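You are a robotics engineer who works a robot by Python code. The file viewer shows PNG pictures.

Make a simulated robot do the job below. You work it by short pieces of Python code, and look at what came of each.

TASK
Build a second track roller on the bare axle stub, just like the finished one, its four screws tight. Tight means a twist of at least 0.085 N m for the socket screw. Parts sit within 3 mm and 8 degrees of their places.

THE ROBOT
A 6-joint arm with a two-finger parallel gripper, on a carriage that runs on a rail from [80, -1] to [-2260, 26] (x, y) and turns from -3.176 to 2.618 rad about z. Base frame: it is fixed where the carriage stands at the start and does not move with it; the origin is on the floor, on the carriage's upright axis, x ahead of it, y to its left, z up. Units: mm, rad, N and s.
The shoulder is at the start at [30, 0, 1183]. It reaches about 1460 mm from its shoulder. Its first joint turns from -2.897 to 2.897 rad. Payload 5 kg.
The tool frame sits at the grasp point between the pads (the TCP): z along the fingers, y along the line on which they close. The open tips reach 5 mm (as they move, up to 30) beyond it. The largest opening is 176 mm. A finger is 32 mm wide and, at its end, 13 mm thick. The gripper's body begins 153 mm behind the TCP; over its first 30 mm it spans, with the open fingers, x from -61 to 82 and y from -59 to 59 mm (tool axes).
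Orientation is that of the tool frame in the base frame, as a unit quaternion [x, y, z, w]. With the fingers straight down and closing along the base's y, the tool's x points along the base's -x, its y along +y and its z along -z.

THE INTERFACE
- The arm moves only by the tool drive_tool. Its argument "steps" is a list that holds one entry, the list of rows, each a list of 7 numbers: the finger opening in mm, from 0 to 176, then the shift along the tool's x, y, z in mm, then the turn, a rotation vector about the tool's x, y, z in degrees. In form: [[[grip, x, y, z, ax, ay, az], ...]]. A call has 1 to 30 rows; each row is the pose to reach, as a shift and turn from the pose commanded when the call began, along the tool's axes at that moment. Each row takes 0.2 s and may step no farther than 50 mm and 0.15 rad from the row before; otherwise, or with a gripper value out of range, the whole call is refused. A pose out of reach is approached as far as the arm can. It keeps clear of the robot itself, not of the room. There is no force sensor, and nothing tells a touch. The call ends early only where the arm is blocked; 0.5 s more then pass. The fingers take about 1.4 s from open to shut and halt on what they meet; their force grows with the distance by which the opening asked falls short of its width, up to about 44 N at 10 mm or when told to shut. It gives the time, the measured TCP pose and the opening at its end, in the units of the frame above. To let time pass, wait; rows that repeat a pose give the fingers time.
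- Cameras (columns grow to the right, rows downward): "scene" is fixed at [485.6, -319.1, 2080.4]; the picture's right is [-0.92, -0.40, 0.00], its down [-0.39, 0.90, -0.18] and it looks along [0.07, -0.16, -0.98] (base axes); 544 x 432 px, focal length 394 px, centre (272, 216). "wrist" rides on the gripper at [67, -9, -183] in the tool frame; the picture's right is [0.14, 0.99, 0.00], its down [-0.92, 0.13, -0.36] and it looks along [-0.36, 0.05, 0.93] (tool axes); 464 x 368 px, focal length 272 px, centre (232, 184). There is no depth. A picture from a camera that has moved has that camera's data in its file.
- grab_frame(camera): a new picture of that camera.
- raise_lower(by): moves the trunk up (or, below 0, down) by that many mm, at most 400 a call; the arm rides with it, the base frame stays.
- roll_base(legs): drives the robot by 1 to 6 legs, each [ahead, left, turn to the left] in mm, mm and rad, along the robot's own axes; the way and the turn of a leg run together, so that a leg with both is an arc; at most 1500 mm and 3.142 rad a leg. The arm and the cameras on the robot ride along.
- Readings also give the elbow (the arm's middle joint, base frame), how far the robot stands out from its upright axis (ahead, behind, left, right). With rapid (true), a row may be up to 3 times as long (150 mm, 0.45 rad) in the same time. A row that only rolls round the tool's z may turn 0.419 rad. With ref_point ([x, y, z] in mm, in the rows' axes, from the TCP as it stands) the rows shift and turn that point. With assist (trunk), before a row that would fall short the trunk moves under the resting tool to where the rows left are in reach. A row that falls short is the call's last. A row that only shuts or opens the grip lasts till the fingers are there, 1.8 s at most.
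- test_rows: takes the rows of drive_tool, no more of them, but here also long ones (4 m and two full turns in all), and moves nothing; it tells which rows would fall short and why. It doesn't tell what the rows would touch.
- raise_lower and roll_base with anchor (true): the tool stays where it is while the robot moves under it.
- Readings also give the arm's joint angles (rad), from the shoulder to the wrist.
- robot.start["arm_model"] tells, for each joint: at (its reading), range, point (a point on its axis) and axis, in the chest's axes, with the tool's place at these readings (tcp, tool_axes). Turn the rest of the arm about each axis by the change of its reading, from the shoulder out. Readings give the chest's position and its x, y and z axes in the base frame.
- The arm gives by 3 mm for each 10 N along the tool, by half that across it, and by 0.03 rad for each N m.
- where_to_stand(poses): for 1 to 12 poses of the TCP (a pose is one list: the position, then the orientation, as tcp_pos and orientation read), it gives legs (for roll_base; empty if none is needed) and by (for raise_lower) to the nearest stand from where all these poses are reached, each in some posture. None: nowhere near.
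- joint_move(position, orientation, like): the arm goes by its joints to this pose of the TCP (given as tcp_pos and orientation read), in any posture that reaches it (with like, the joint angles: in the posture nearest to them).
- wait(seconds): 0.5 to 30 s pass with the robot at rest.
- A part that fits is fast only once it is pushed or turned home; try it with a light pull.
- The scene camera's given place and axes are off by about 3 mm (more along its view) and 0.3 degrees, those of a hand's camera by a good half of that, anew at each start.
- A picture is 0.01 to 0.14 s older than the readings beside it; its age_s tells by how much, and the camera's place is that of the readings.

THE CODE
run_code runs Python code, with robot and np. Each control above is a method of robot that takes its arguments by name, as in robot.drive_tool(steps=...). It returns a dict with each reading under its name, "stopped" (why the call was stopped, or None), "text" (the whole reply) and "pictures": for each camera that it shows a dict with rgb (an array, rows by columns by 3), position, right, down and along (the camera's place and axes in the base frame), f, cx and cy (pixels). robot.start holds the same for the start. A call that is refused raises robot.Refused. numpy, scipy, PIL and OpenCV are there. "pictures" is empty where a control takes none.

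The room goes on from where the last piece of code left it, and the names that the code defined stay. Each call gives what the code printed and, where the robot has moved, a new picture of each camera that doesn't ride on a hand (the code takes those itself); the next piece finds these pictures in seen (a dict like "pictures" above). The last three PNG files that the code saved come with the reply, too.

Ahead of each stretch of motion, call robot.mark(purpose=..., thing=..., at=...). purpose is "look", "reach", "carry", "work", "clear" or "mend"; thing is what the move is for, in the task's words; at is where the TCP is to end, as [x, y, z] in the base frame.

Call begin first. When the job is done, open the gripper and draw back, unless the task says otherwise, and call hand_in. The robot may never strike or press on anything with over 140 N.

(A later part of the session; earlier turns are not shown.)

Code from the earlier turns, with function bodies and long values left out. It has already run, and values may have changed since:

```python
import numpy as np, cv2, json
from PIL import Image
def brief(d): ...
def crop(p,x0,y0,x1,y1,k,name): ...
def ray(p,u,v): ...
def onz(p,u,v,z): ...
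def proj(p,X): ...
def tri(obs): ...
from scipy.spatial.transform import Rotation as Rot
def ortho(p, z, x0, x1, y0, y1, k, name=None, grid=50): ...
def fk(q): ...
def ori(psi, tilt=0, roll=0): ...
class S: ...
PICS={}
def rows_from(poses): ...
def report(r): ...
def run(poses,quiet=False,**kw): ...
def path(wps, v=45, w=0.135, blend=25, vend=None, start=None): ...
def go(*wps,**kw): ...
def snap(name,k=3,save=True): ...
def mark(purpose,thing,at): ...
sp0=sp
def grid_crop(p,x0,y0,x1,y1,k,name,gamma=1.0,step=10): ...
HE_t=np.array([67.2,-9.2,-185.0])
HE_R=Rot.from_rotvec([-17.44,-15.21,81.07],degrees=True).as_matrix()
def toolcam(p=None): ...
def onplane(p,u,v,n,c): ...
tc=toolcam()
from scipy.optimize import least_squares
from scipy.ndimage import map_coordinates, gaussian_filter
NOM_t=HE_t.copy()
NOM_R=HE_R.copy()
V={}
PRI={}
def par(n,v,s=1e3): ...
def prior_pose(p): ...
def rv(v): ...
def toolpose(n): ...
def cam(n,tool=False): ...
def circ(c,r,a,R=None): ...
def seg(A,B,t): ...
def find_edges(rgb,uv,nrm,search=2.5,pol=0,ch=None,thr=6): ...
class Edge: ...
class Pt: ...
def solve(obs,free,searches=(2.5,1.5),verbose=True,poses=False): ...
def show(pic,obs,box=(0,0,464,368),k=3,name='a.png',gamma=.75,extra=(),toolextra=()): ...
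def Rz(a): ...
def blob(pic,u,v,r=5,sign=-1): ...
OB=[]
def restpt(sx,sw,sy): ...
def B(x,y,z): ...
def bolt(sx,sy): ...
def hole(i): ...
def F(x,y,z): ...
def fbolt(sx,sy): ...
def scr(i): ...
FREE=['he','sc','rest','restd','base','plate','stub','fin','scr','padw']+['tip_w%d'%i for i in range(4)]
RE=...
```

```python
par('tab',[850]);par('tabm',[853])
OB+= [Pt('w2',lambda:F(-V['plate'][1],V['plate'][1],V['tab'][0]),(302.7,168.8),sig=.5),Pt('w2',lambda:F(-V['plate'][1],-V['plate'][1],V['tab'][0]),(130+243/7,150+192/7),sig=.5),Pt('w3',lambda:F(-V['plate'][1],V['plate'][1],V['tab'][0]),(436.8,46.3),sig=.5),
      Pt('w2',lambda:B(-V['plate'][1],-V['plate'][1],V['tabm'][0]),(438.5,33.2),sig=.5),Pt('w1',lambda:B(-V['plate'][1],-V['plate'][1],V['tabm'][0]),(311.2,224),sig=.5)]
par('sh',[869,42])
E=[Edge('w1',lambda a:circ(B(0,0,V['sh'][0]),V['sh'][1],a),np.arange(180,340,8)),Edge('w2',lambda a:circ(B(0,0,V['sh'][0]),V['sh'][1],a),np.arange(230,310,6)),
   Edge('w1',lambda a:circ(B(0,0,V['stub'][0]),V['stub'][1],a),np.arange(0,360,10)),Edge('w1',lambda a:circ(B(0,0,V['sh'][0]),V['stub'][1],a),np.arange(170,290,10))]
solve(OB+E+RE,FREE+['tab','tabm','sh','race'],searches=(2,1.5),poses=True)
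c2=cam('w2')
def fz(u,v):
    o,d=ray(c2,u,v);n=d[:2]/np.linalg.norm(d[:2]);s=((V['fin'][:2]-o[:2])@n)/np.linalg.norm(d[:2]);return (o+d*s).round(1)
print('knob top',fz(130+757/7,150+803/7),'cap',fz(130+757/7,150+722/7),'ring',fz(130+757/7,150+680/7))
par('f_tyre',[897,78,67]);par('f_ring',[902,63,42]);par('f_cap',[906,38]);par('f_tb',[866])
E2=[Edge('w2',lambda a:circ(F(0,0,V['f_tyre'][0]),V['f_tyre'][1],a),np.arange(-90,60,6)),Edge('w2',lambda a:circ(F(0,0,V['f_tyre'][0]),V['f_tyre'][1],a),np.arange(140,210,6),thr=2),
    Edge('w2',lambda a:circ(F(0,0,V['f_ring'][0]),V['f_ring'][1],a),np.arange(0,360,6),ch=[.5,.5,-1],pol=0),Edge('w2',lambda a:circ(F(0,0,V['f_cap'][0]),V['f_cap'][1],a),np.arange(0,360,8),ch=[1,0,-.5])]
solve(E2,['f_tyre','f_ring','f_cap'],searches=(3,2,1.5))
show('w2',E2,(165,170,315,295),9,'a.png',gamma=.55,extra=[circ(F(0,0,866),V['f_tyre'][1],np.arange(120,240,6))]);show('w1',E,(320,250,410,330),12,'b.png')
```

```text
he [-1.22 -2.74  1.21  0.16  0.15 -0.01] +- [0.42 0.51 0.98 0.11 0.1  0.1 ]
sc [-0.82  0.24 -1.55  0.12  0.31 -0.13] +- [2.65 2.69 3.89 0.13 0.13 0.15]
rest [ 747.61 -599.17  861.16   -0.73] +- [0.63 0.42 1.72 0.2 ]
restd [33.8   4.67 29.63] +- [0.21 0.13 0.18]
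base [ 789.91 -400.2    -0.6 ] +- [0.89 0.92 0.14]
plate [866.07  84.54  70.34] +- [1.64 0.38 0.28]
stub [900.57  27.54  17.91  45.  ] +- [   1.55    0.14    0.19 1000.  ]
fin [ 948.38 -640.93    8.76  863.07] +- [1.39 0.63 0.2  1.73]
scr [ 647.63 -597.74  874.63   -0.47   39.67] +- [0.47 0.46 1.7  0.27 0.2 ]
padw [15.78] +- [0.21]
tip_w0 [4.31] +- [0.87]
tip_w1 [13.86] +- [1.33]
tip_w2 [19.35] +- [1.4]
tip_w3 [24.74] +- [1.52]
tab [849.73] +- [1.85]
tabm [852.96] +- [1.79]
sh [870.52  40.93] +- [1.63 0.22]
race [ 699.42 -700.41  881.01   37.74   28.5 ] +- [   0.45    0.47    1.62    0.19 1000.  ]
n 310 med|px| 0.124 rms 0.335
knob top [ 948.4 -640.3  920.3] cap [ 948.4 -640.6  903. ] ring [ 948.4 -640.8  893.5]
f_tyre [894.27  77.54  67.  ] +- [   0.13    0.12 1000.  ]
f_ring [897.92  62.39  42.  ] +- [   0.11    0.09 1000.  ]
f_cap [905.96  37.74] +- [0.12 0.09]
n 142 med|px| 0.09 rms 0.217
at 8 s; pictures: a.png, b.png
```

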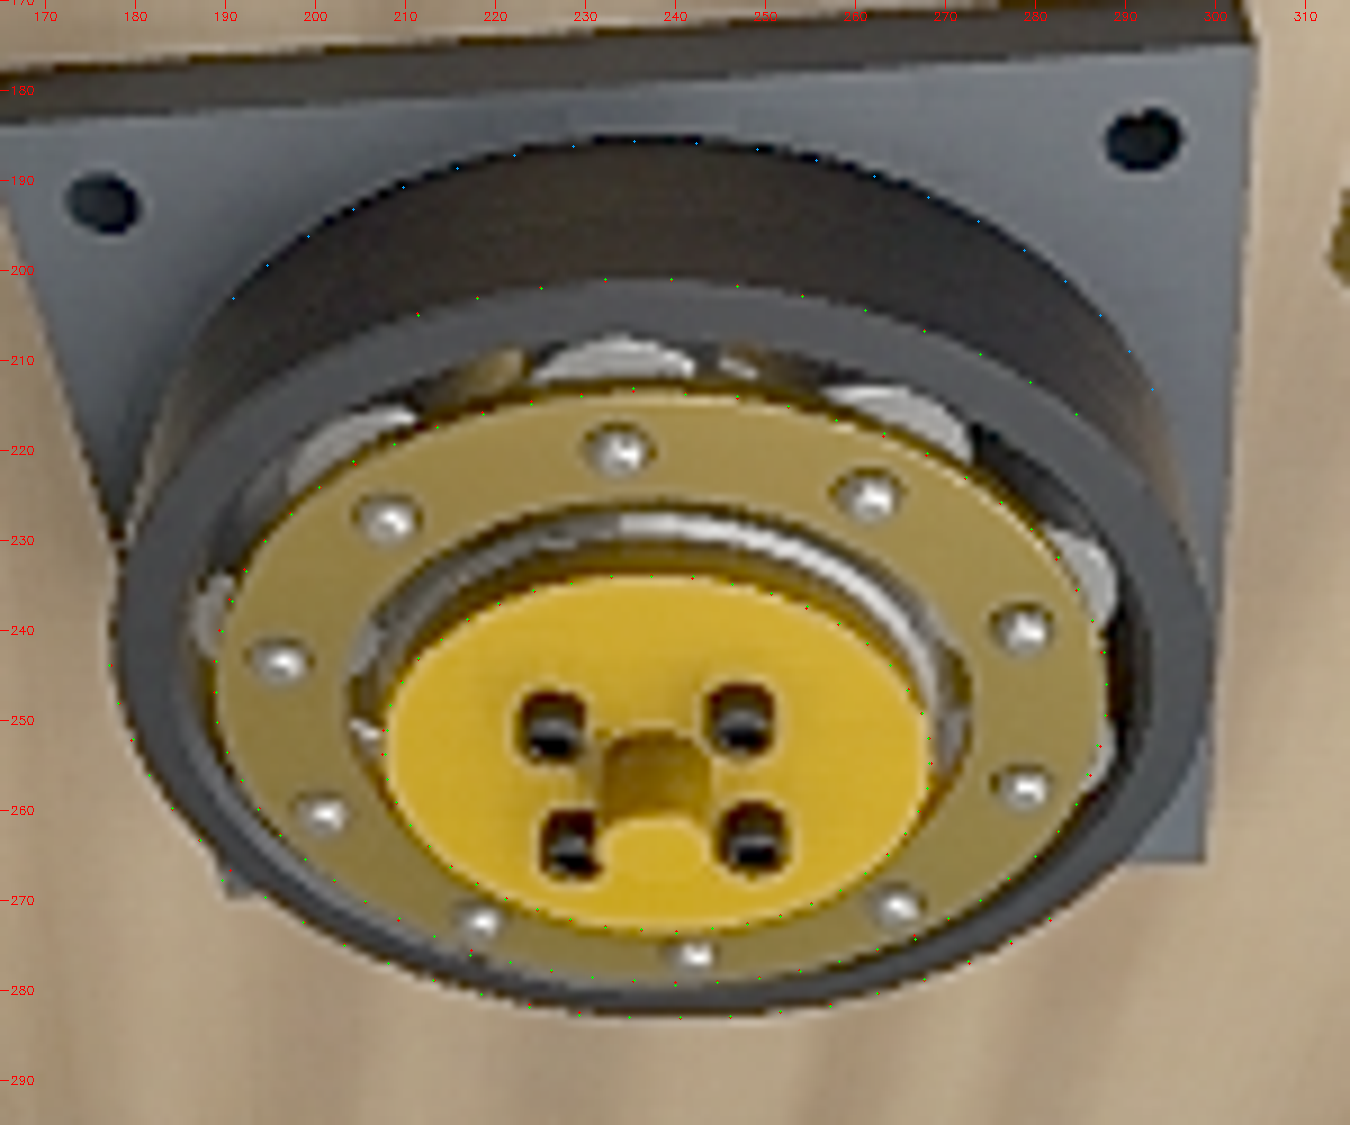

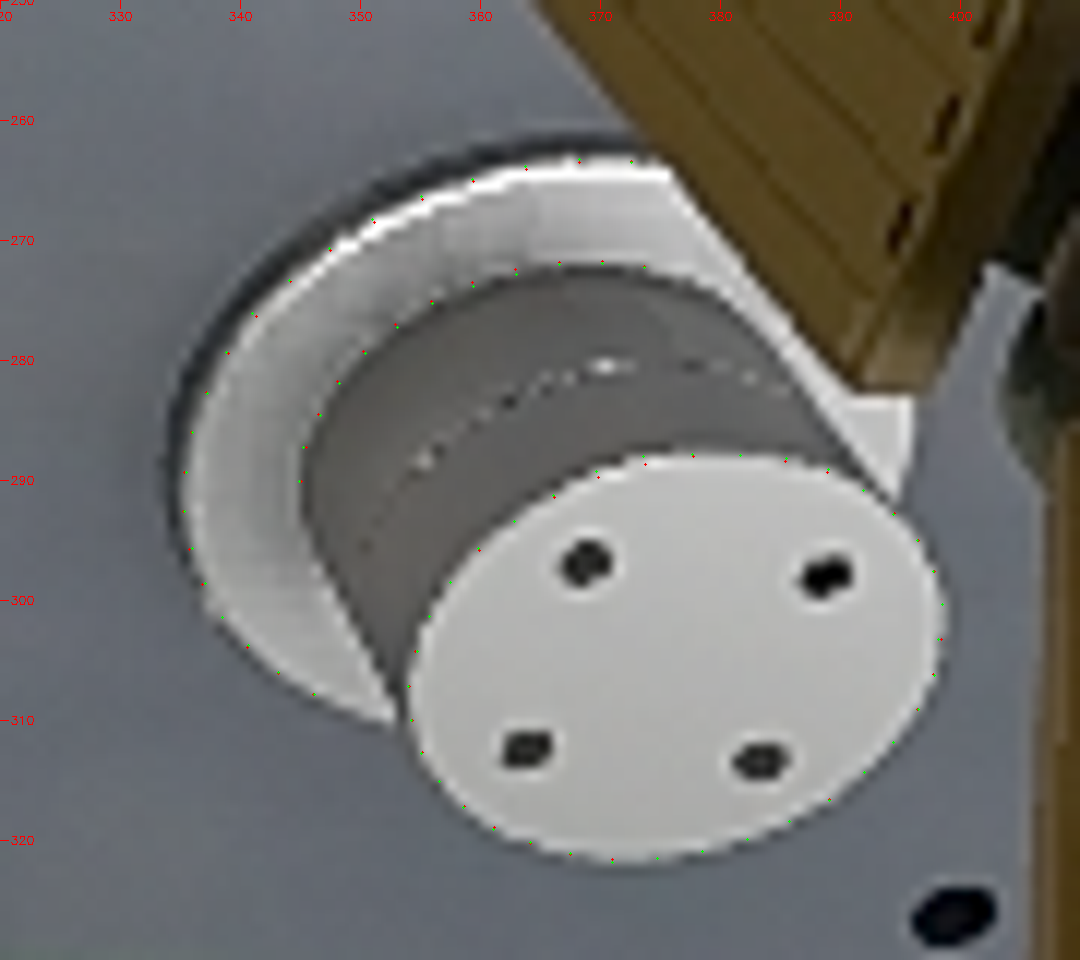

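```python
def grip(g,quiet=False): return run([(S.p.copy(),S.R.copy(),g)],quiet=quiet)
mark('reach','inner race of the track roller',[699.4,-700.4,890])
go(([699.6,-700.4,908],ori(95),94,14),([699.6,-700.4,890],None,90,10))
grip(64)
snap('r0')
mark('carry','inner race of the track roller',[790,-400,910])
go(([699.6,-700.4,915],None,None,16),([712,-660,955],None,None,35),([790,-440,962],ori(90),None,45))
snap('r1')
```

```text
t 9.8 cmd [ 699.6 -700.4  890. ] meas-cmd [-0.8 -0.6  0.5] fk-cmd [-1.4 -0.4 -0.2] rot [ 0.01 -0.16  0.11] grip 90.7 q [0.81, 1.016, 0.0, 1.243, 0.003, 0.881, 0.675] trunk [-150.0, 200.0] 
t 10.6 cmd [ 699.6 -700.4  890. ] meas-cmd [-0.7 -0.5  0.7] fk-cmd [-1.2 -0.6 -0.2] rot [ 0.01 -0.32  0.11] grip 78.3 q [0.81, 1.016, 0.0, 1.243, 0.003, 0.88, 0.674] trunk [-150.0, 200.0] 
t 13.2 cmd [ 790. -440.  962.] meas-cmd [-0.1  0.5 -2.4] fk-cmd [ 0.2 -0.8 -1.2] rot [0.   0.   0.16] grip 78.3 q [0.525, 0.829, 0.0, 1.511, -0.002, 0.801, 1.045] trunk [-150.0, 200.0]
at 13 s; pictures: scene, r0.png, r1.png
```

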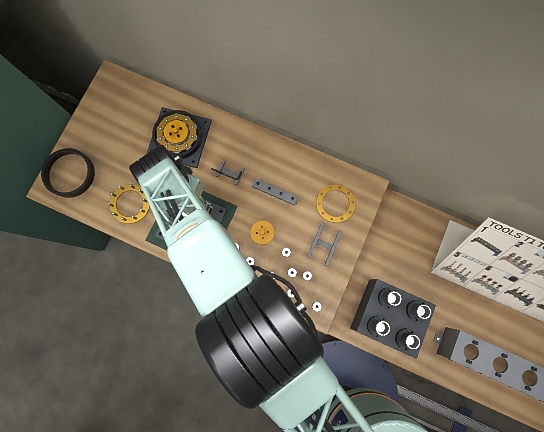

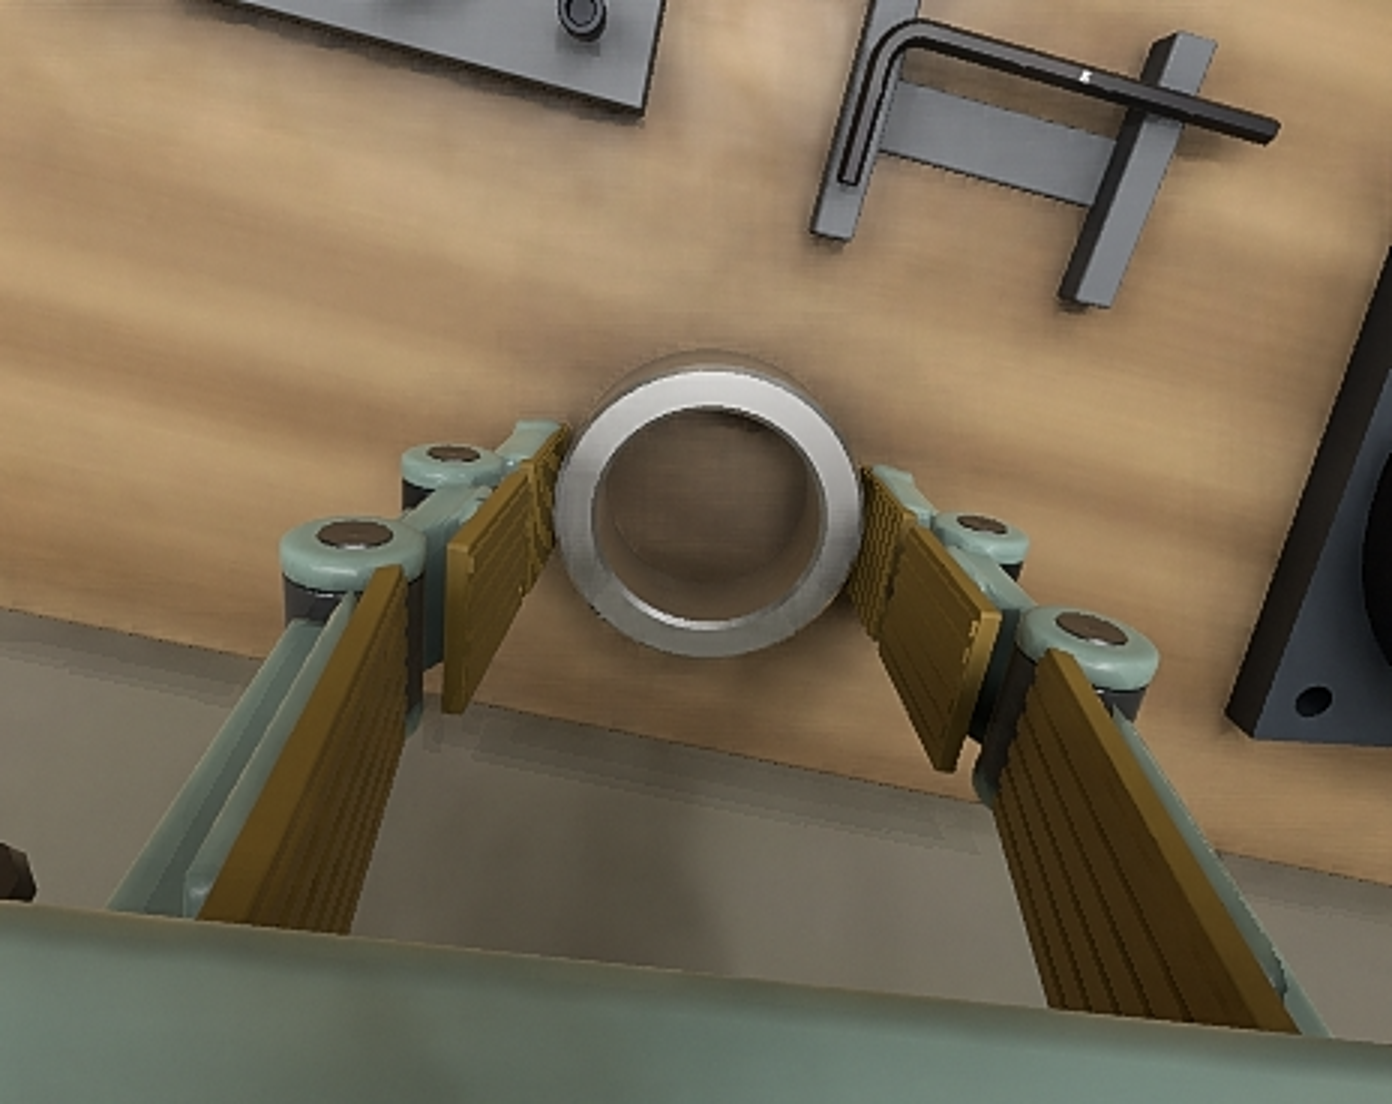

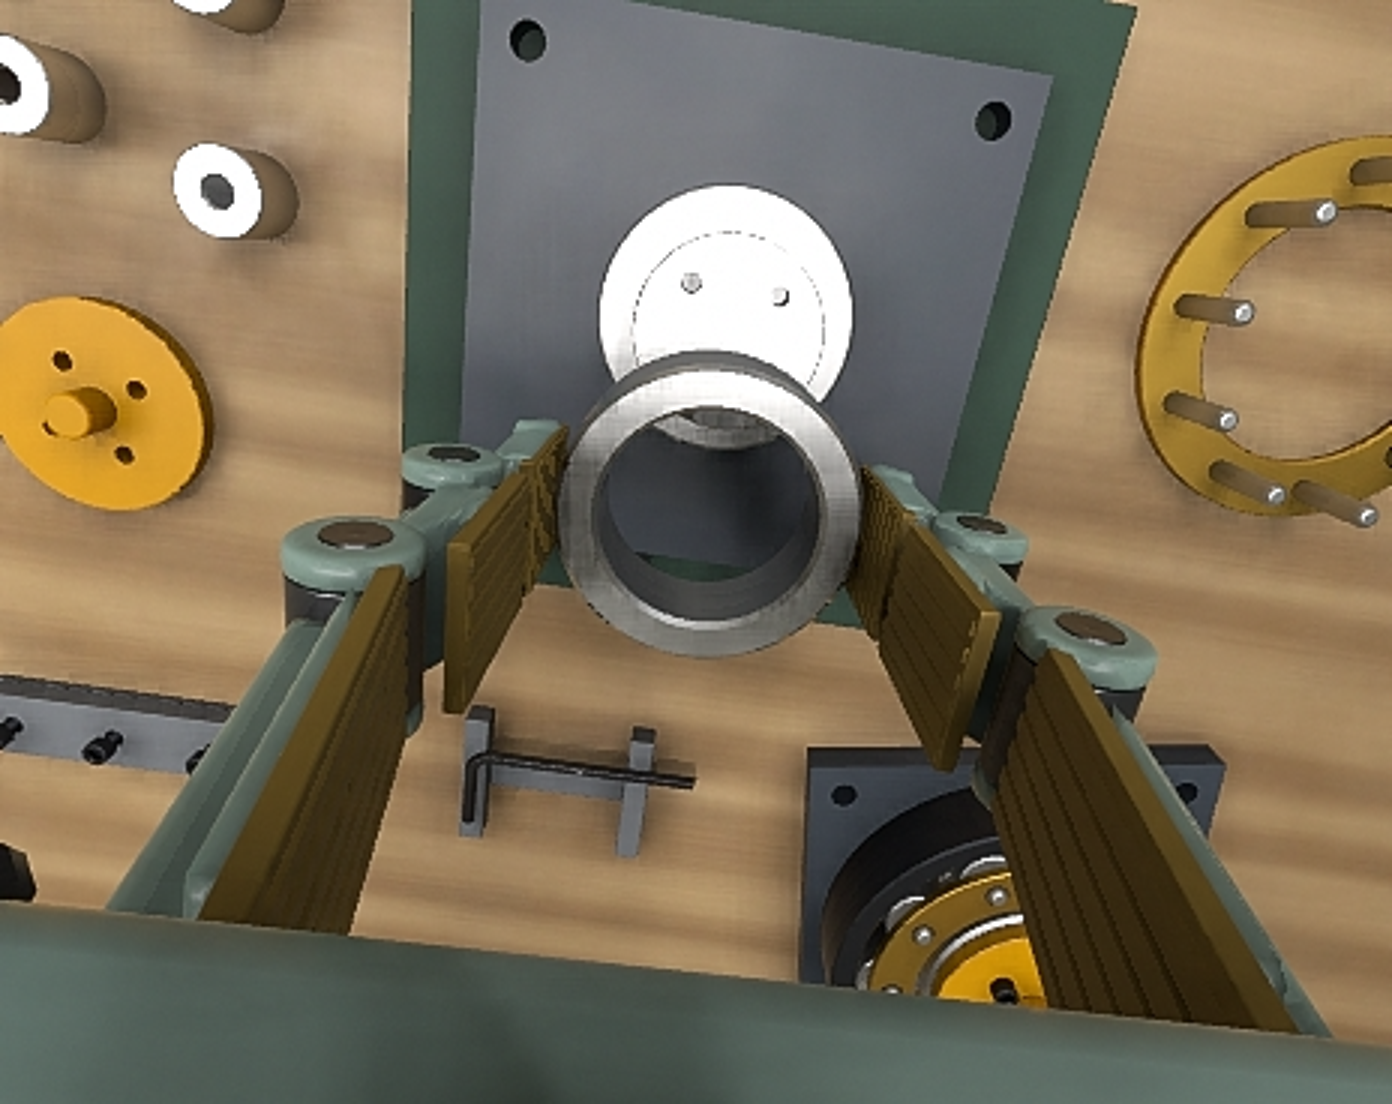

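```python
def plate_edges(n,sides,t=np.linspace(.05,.95,14)):
    C=[(-1,-1),(1,-1),(1,1),(-1,1)];out=[]
    for i,tt in sides.items():
        a,b=C[i],C[(i+1)%4]
        out.append(Edge(n,(lambda t,a=a,b=b:seg(B(a[0]*V['plate'][1],a[1]*V['plate'][1],V['plate'][0]),B(b[0]*V['plate'][1],b[1]*V['plate'][1],V['plate'][0]),t)),t if tt is None else np.linspace(*tt,10),thr=3))
    return out
def bolt_edge(n,s_): return Edge(n,lambda a:circ(bolt(*s_)(),V['boltr'][0],a),np.arange(0,360,20),thr=5)
par('boltr',[5])
for n,d in {'r0':{(-1,-1,-1):(811,231),(-1,1,-1):(850,239),(1,-1,-1):(1074,299),(1,1,-1):(1110,307),(1,1,1):(1217,40),(1,-1,1):(1178,32)},
            'r1':{(-1,-1,-1):(460,836),(-1,1,-1):(482,837),(1,-1,-1):(616,855),(1,1,-1):(638,857)}}.items():
    for key,uv in d.items(): OB.append(Pt(n,restpt(*key),np.array(uv)/3,sig=.6))
OB+=[Pt('r1',fbolt(-1,1),blob('r1',843/3,796/3,5.5),sig=.3),Pt('r0',fbolt(-1,-1),blob('r0',1313/3,701/3,8),sig=.5),Pt('r0',lambda:F(-V['plate'][1],-V['plate'][1],V['fin'][3]),(1254/3,738/3),sig=.6),Pt('r0',lambda:F(-V['plate'][1],-V['plate'][1],V['tab'][0]),(1226/3,715/3),sig=.6)]
E+=[bolt_edge('r1',(-1,1)),bolt_edge('r1',(1,1))]+plate_edges('r1',{1:(.4,.95),2:(.05,.7),3:(.1,.6)})
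E+=[Edge('r1',lambda a:circ(B(0,0,V['sh'][0]),V['sh'][1]+V['shc'][0],a),np.arange(-20,200,8)),Edge('r1',lambda a:circ(B(0,0,V['stub'][0]),V['stub'][1],a),np.arange(0,180,8),pol=0,sig=1.5)]
par('shc',[.5])
E[-1]=Pt('r1',lambda:np.array([hole(0)(),hole(1)()]),[(780/3,296/3),(691.5/3,283.5/3)],sig=.4)
FREE+=['tab','tabm','sh','race','boltr','shc']
solve(OB+E+RE,FREE,searches=(3,1.5),poses=True,verbose=2)
par('h_race',[0,0,9,0,0],[10,10,10,1e-3,1e-3]);par('h_ri',[29])
def held(k,r,dz=0): return lambda a: circ(V[k][:3]+rv([V[k][3],V[k][4],0])@np.array([0,0,dz() if callable(dz) else dz]),r() if callable(r) else r,a,rv([V[k][3],V[k][4],0]))
H=[Edge('r1',held('h_race',lambda:V['race'][3]),np.arange(0,360,6),tool=True),Edge('r0',held('h_race',lambda:V['race'][3]),np.arange(0,360,6),tool=True)]
solve(H,['h_race'],searches=(3,1.5))
show('r1',OB+E+H,(140,0,360,230),6,'a.png',gamma=1)
```

```text
he [-1.05 -2.57  1.36  0.18  0.1   0.01] +- [0.37 0.4  0.94 0.08 0.08 0.09]
sc [-1.18  0.61  0.65  0.14  0.31 -0.09] +- [2.62 2.65 3.13 0.13 0.13 0.13]
rest [ 748.3  -598.73  859.04   -0.63] +- [0.37 0.32 1.24 0.17]
restd [34.14  4.75 29.82] +- [0.15 0.1  0.14]
base [ 790.38 -399.32   -0.62] +- [0.47 0.47 0.1 ]
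plate [865.25  84.9   70.59] +- [1.14 0.19 0.15]
stub [899.75  27.62  17.96  45.  ] +- [   1.12    0.11    0.15 1000.  ]
fin [ 949.56 -640.63    8.84  861.94] +- [0.67 0.49 0.16 1.19]
scr [ 647.65 -597.38  873.56   -0.48   39.79] +- [0.4  0.41 1.47 0.26 0.18]
padw [15.79] +- [0.21]
tip_w0 [4.39] +- [0.86]
tip_w1 [13.95] +- [1.32]
tip_w2 [19.43] +- [1.38]
tip_w3 [24.79] +- [1.51]
tab [848.66] +- [1.27]
tabm [852.12] +- [1.31]
sh [869.59  41.01] +- [1.16 0.18]
race [ 699.64 -700.55  879.65   37.95   28.5 ] +- [   0.36    0.4     1.36    0.15 1000.  ]
boltr [5.31] +- [0.06]
shc [-0.06] +- [0.2]
d_r0 [ 0.3  -0.18  0.03  0.   -0.   -0.06] +- [0.35 0.33 0.42 0.1  0.09 0.08]
d_r1 [-0.03 -0.3   0.01 -0.08  0.04  0.02] +- [0.4  0.43 0.36 0.09 0.09 0.07]
d_w1 [-0.32  0.38 -0.24  0.05  0.07  0.01] +- [0.38 0.37 0.4  0.08 0.08 0.07]
d_w2 [-0.36 -0.21  0.44  0.01  0.06 -0.03] +- [0.35 0.34 0.32 0.08 0.09 0.06]
d_w3 [ 0.43  0.29 -0.25 -0.01 -0.01  0.08] +- [0.32 0.3  0.36 0.09 0.09 0.08]
n 437 med|px| 0.118 rms 0.316
h_race [-0.28  0.11 10.88  0.    0.  ] +- [0.06 0.05 0.17 0.   0.  ]
n 115 med|px| 0.149 rms 0.415
at 13 s; pictures: a.png
```

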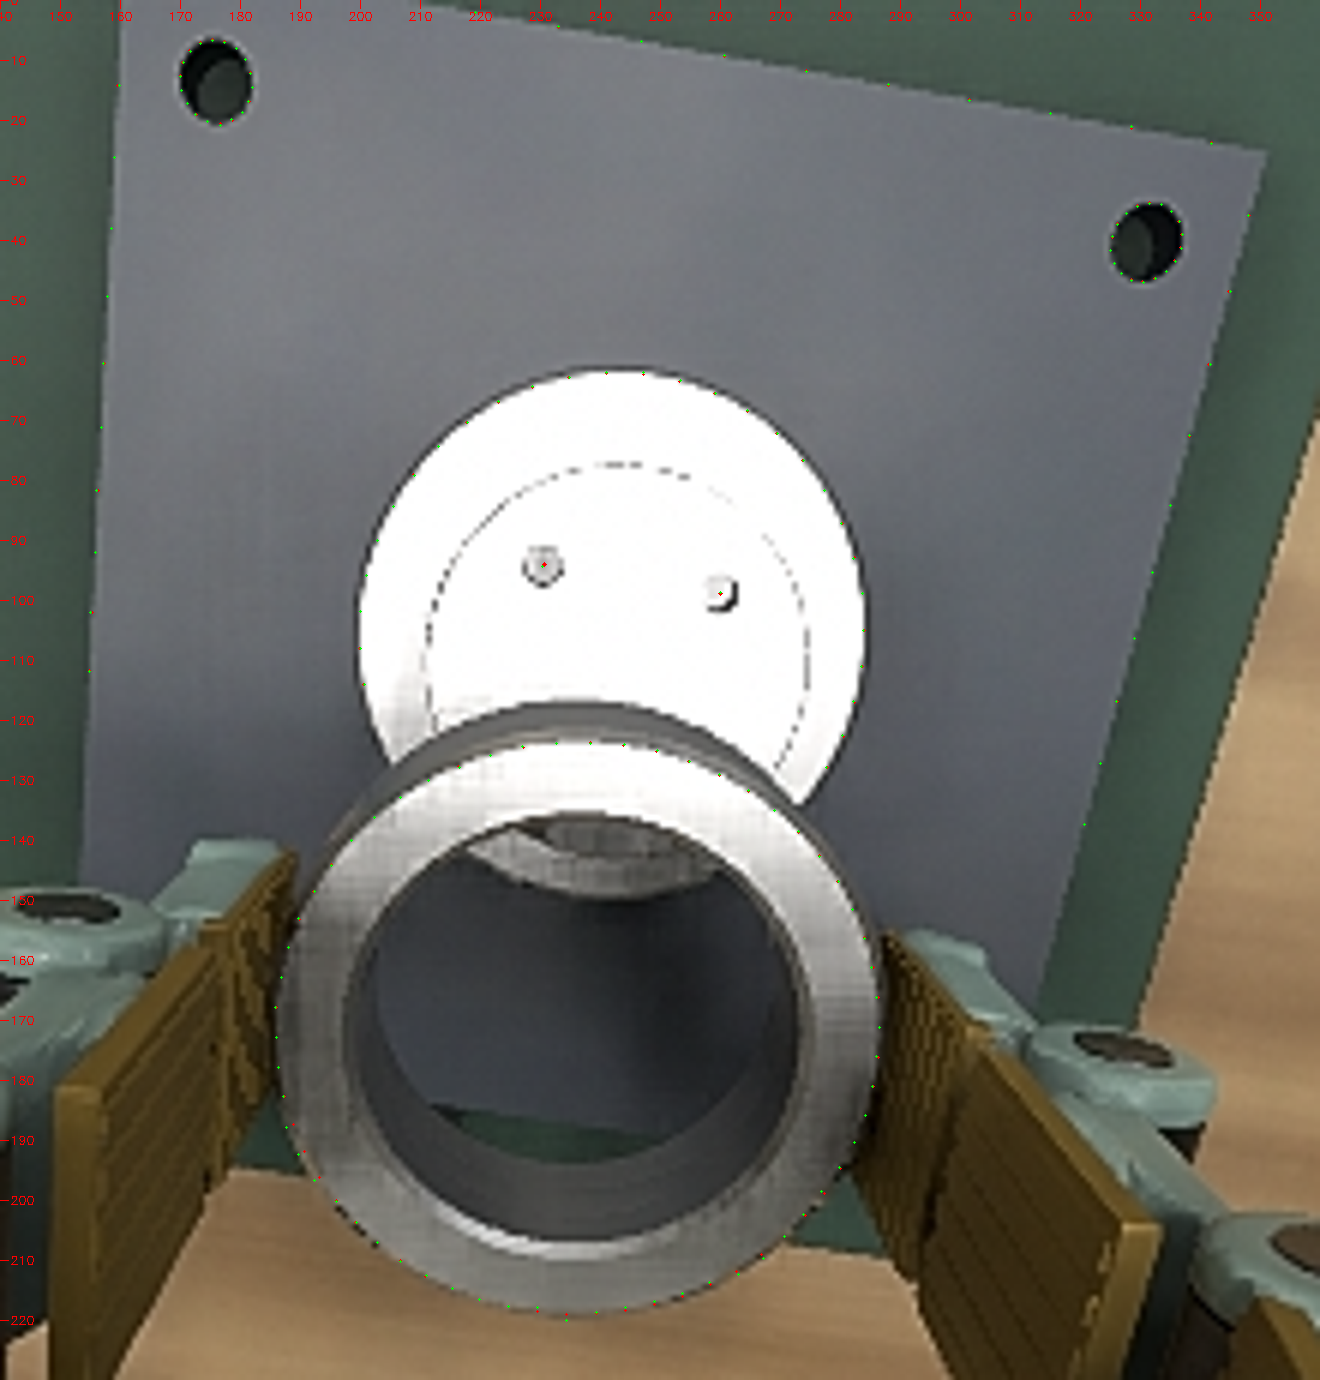

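```python
def sample(rgb,uv):
    uv=np.asarray(uv);return np.stack([map_coordinates(rgb[...,c].astype(float),[uv[:,1]-.5,uv[:,0]-.5],order=1,mode='nearest') for c in range(3)],-1)
class PlateEdge(Edge):
    def measure(s,search=2.5):
        Edge.measure(s,search);rgb=PICS[s.pic]['rgb']
        a=sample(rgb,s.obs+s.n*2.5*s.side);b=sample(rgb,s.obs-s.n*2.2*s.side)
        s.ok&=(a[:,2]>a[:,1]+2)&(a[:,2]>a[:,0]+4)&(b[:,2]<a[:,2]-10)&(b[:,0]<b[:,1]+4)&(b[:,1]<a[:,1]+8)&(s.obs[:,1]<298+s.obs[:,0]*.1)
def plate_obs(n):
    C=[(-1,-1),(1,-1),(1,1),(-1,1)];out=[]
    for i in range(4):
        a,b=C[i],C[(i+1)%4]
        e=PlateEdge(n,(lambda t,a=a,b=b:seg(B(a[0]*V['plate'][1],a[1]*V['plate'][1],V['plate'][0]),B(b[0]*V['plate'][1],b[1]*V['plate'][1],V['plate'][0]),t)),np.linspace(.03,.97,30),pol=1,ch=[0,0,1],thr=4);e.side=1;out.append(e)
        e=PlateEdge(n,(lambda t,a=a:circ(bolt(*a)(),V['boltr'][0],t)),np.arange(0,360,24),pol=-1,ch=[0,0,1],thr=5);e.side=-1;out.append(e)
    return out
PLATE={}
def loc(n,extra=(),free=(),verbose=True):
    PLATE[n]=plate_obs(n)
    solve(PLATE[n]+list(extra),list(free),searches=(3,1.5),poses=True,verbose=verbose)
    t,R=toolpose(n);c=PICS[n]['cmd']
    print(n,'true-cmd',(t-c[0]).round(2),'rot',Rot.from_matrix(R@c[1].T).as_rotvec(degrees=True).round(2),'edge pts',[int(o.ok.sum()) for o in PLATE[n]])
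    return t,R
for n in ['w1','w2','w3','r0','r1']:
    t,R=toolpose(n);c=PICS[n]['cmd'];print(n,'true-cmd',(t-c[0]).round(2),'rot',Rot.from_matrix(R@c[1].T).as_rotvec(degrees=True).round(2))
mark('carry','inner race of the track roller',[790.4,-399.3,911])
go(([790.4,-402,956],None,None,25),([790.4,-399.0,947],None,None,10))
snap('r2',save=False)
t,R=loc('r2')
print('race bottom centre',t+R@(V['h_race'][:3]+[0,0,30.5]),'stub',V['base'])
show('r2',PLATE['r2'],(110,20,380,300),5,'a.png',gamma=1,extra=[circ(B(0,0,V['stub'][0]),V['stub'][1],np.arange(0,360,10))])
```

```text
w1 true-cmd [-0.56  0.86 -1.27] rot [-0.09 -0.    0.13]
w2 true-cmd [0.18 0.45 0.21] rot [ 0.02  0.2  -0.02]
w3 true-cmd [-0.53  0.62 -0.46] rot [-0.03 -0.11  0.06]
r0 true-cmd [-0.24 -0.28  0.1 ] rot [ 0.   -0.22 -0.06]
r1 true-cmd [-0.1  -0.27 -1.73] rot [-0.1   0.07  0.1 ]
t 14.3 cmd [ 790.4 -399.   947. ] meas-cmd [-0.6  0.   0.1] fk-cmd [-0.9  0.2 -0.3] rot [-0.08  0.08  0.16] grip 78.3 q [0.483, 0.819, 0.0, 1.574, -0.002, 0.75, 1.087] trunk [-150.0, 200.0] 
n 129 med|px| 0.122 rms 0.174
r2 true-cmd [-0.72 -0.55  0.13] rot [-0.2   0.03  0.16] edge pts [25, 0, 16, 11, 30, 15, 17, 15]
race bottom centre [ 789.76830581 -399.96645033  905.74416846] stub [ 790.37598258 -399.32314018   -0.61903181]
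at 14 s; pictures: scene, a.png
```

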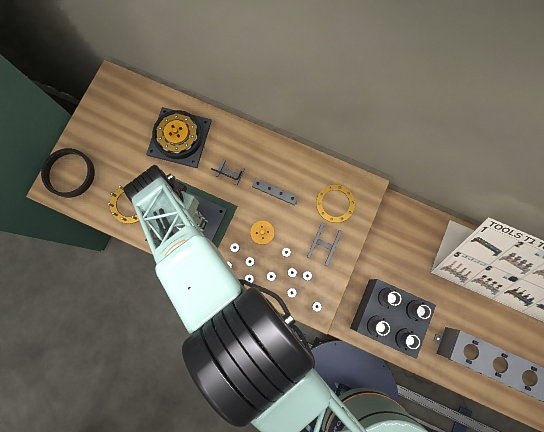

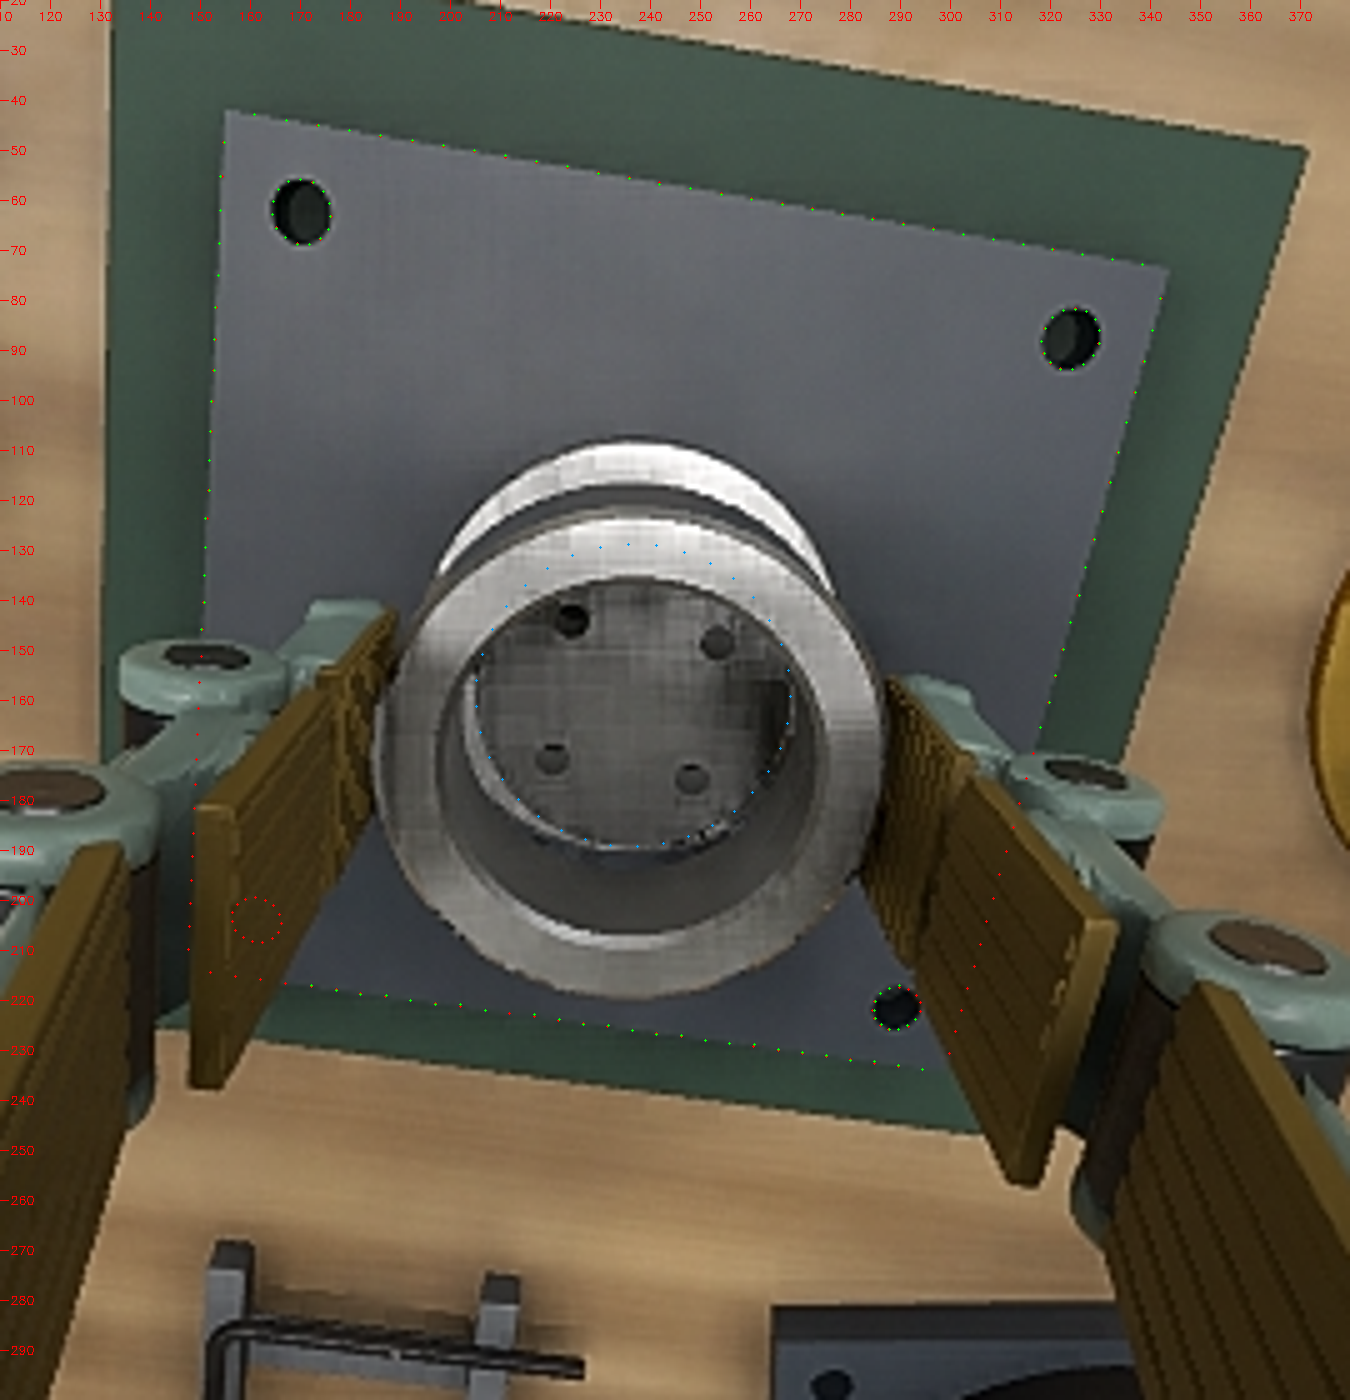

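```python
go(([790.9,-398.5,942],None,None,4),([790.9,-398.5,932],None,None,4),([790.9,-398.5,914],None,None,7),([790.9,-398.5,908.5],None,None,3))
snap('r3',save=False)
t,R=loc('r3')
H=[Edge('r3',held('h_race',lambda:V['race'][3]),np.arange(0,360,6),tool=True)]
solve(H,['h_race'],searches=(3,1.5))
print('race top centre',t+R@(V['h_race'][:3]),'stub',V['base'],V['stub'])
show('r3',PLATE['r3']+H,(110,20,380,300),5,'a.png',gamma=1)
```

```text
t 16.3 cmd [ 790.9 -398.5  908.5] meas-cmd [-0.4 -0.2  2.7] fk-cmd [ 0.5 -0.3  4.2] rot [-0.16  0.    0.  ] grip 78.3 q [0.482, 0.855, 0.0, 1.583, -0.002, 0.7, 1.089] trunk [-150.0, 200.0] 
n 125 med|px| 0.105 rms 0.161
r3 true-cmd [-0.19 -0.51  2.74] rot [-0.16 -0.12  0.09] edge pts [24, 0, 15, 11, 30, 15, 15, 15]
h_race [-0.24 -0.17 10.1   0.    0.  ] +- [0.1  0.08 0.26 0.   0.  ]
n 58 med|px| 0.267 rms 0.47
race top centre [ 790.55789265 -399.27853617  901.13675303] stub [ 790.37598258 -399.32314018   -0.61903181] [899.75318749  27.62183733  17.9592618   45.        ]
at 16 s; pictures: scene, a.png
```

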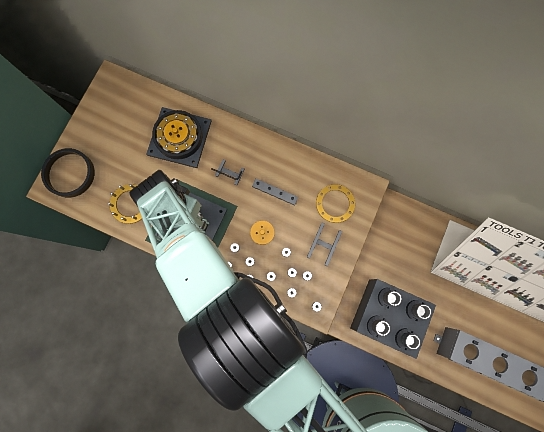

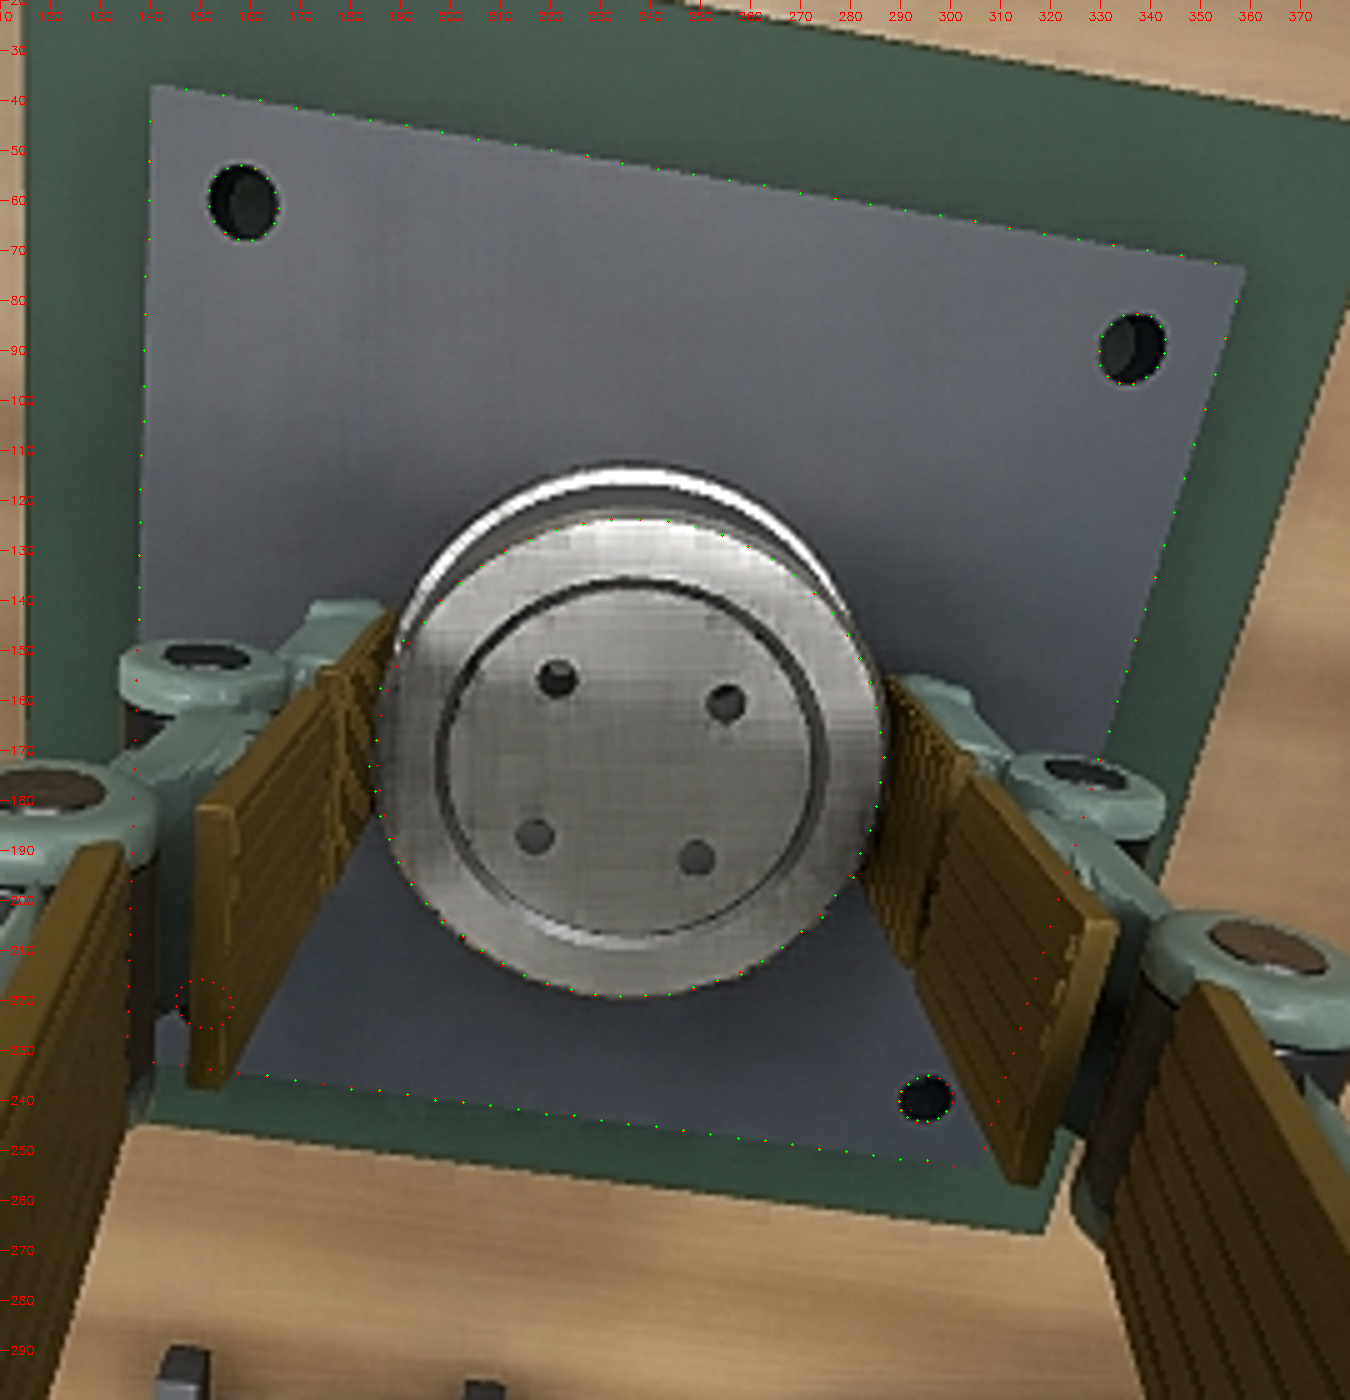

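```python
V['tab'][0]=848.7
c=cam('r1');cs=cam('s0')
tips=[(1326,212),(1244,313),(1227,420),(1276,494),(1369,516)]
for z in (880,885): print(z,[onz(c,u/3,v/3,z).round(1)[:2] for u,v in tips])
st=[(703,355),(630,362),(570,410),(554,485),(582,551),(645,585),(722,573),(777,524),(797,455),(769,389)]
P=np.array([onz(cs,30+u/7,135+v/7,883) for u,v in st]);cc=P.mean(0);print(cc,np.hypot(*(P-cc)[:,:2].T).round(1),np.degrees(np.arctan2(*(P-cc)[:,1::-1].T)).round(1))
par('cage',[cc[0],cc[1],0]);par('caged',[852,62.5,42.5]);par('pin',[883,52.5])
def pin(i,k='cage',z=None): return lambda: circ([V[k][0],V[k][1],V['pin'][0] if z is None else z],V['pin'][1],V[k][2]+36*i)
CO=[]
for n,L in (('r1',[(u/3,v/3) for u,v in tips]),('s0',[(30+u/7,135+v/7) for u,v in st])):
    for u,v in L:
        X=onz(cam(n),u,v,883);i=round(np.degrees(np.arctan2(X[1]-cc[1],X[0]-cc[0]))/36);CO.append(Pt(n,pin(i),(u,v),sig=.5))
solve(CO,['cage','pin'],searches=(0,))
CO+=[Edge('r1',lambda a:circ([*V['cage'][:2],V['caged'][0]],V['caged'][1],a),np.arange(110,260,6),pol=1,ch=[1,.5,-1]),Edge('r1',lambda a:circ([*V['cage'][:2],V['caged'][0]],V['caged'][2],a),np.arange(110,260,6),ch=[1,.5,-1.5],pol=-1)]
solve(CO,['cage','pin','caged'],searches=(3,1.5))
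show('r1',CO,(370,35,464,185),8,'a.png')
```

```text
880 [array([ 961.7, -341.5]), array([ 948.6, -372.6]), array([ 955.8, -405.4]), array([ 981.4, -427.1]), array([1015.6, -430.1])]
885 [array([ 958.2, -342.1]), array([ 945.3, -372.6]), array([ 952.4, -404.8]), array([ 977.5, -426.1]), array([1011.1, -429.1])]
[ 997.25185426 -377.38349688  883.        ] [52.7 53.9 55.2 53.6 53.6 53.4 52.8 53.  54.1 53.7] [ -76.7  -41.1   -5.4   31.4   67.4  102.8  140.1  175.1 -150.1 -114.1]
cage [ 994.65 -376.94   -4.83] +- [1.07 0.24 0.25]
pin [889.61  52.66] +- [1.41 0.3 ]
n 30 med|px| 0.133 rms 0.246
cage [ 994.82 -377.3    -5.08] +- [1.09 0.11 0.23]
pin [889.4  52.6] +- [1.46 0.3 ]
caged [857.14  62.21  42.26] +- [1.5  0.35 0.3 ]
n 72 med|px| 0.12 rms 0.286
at 16 s; pictures: a.png
```

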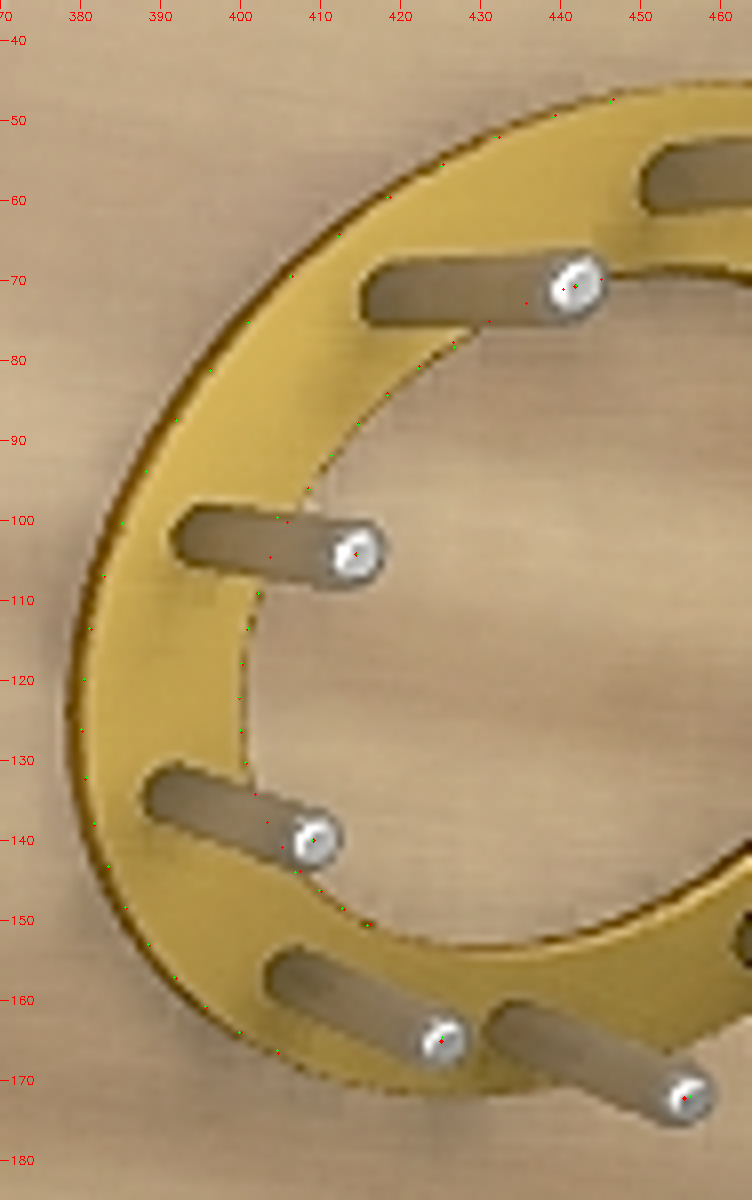

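```python
# pin angles of the finished one
c=cam('w2');fp=[(620,452),(873,496),(1025,631),(1025,787),(897,905),(693,955),(482,921),(325,812),(281,661),(388,520)]
P=np.array([onz(c,165+u/9,170+v/9,897) for u,v in fp]);cc=P.mean(0);print(cc,V['fin'],(np.degrees(np.arctan2(*(P-cc)[:,1::-1].T))-V['fin'][2])%36)
mark('clear','inner race of the track roller',[790.9,-398.5,945])
run([(S.p+[0,0,1.5],S.R,84),(S.p+[0,0,2.5],S.R,96),(S.p+[0,0,3],S.R,100)],quiet=True)
mark('reach','pin cage of the track roller',[997,-377,884])
go(([791,-398.5,945],None,108,22),([850,-392,955],None,118,45),([997,-377,925],ori(85),130,45))
snap('c0')
```

```text
[ 950.95603887 -640.26562151  897.        ] [ 949.55945367 -640.62805168    8.8419542   861.93871516] [35.94217431 35.71306375 35.79208985  0.01347575  0.28506176 35.94694144  0.23016288 35.7187585  35.79092203  0.24708215]
t 19.9 cmd [ 997. -377.  925.] meas-cmd [-1.1 -1.3 -1.9] fk-cmd [-0.6 -0.  -2.8] rot [ 0.08 -0.08 -0.11] grip 130.0 q [0.372, 1.103, 0.0, 0.955, 0.0, 1.082, 1.285] trunk [-150.0, 200.0]
at 20 s; pictures: scene, c0.png
```

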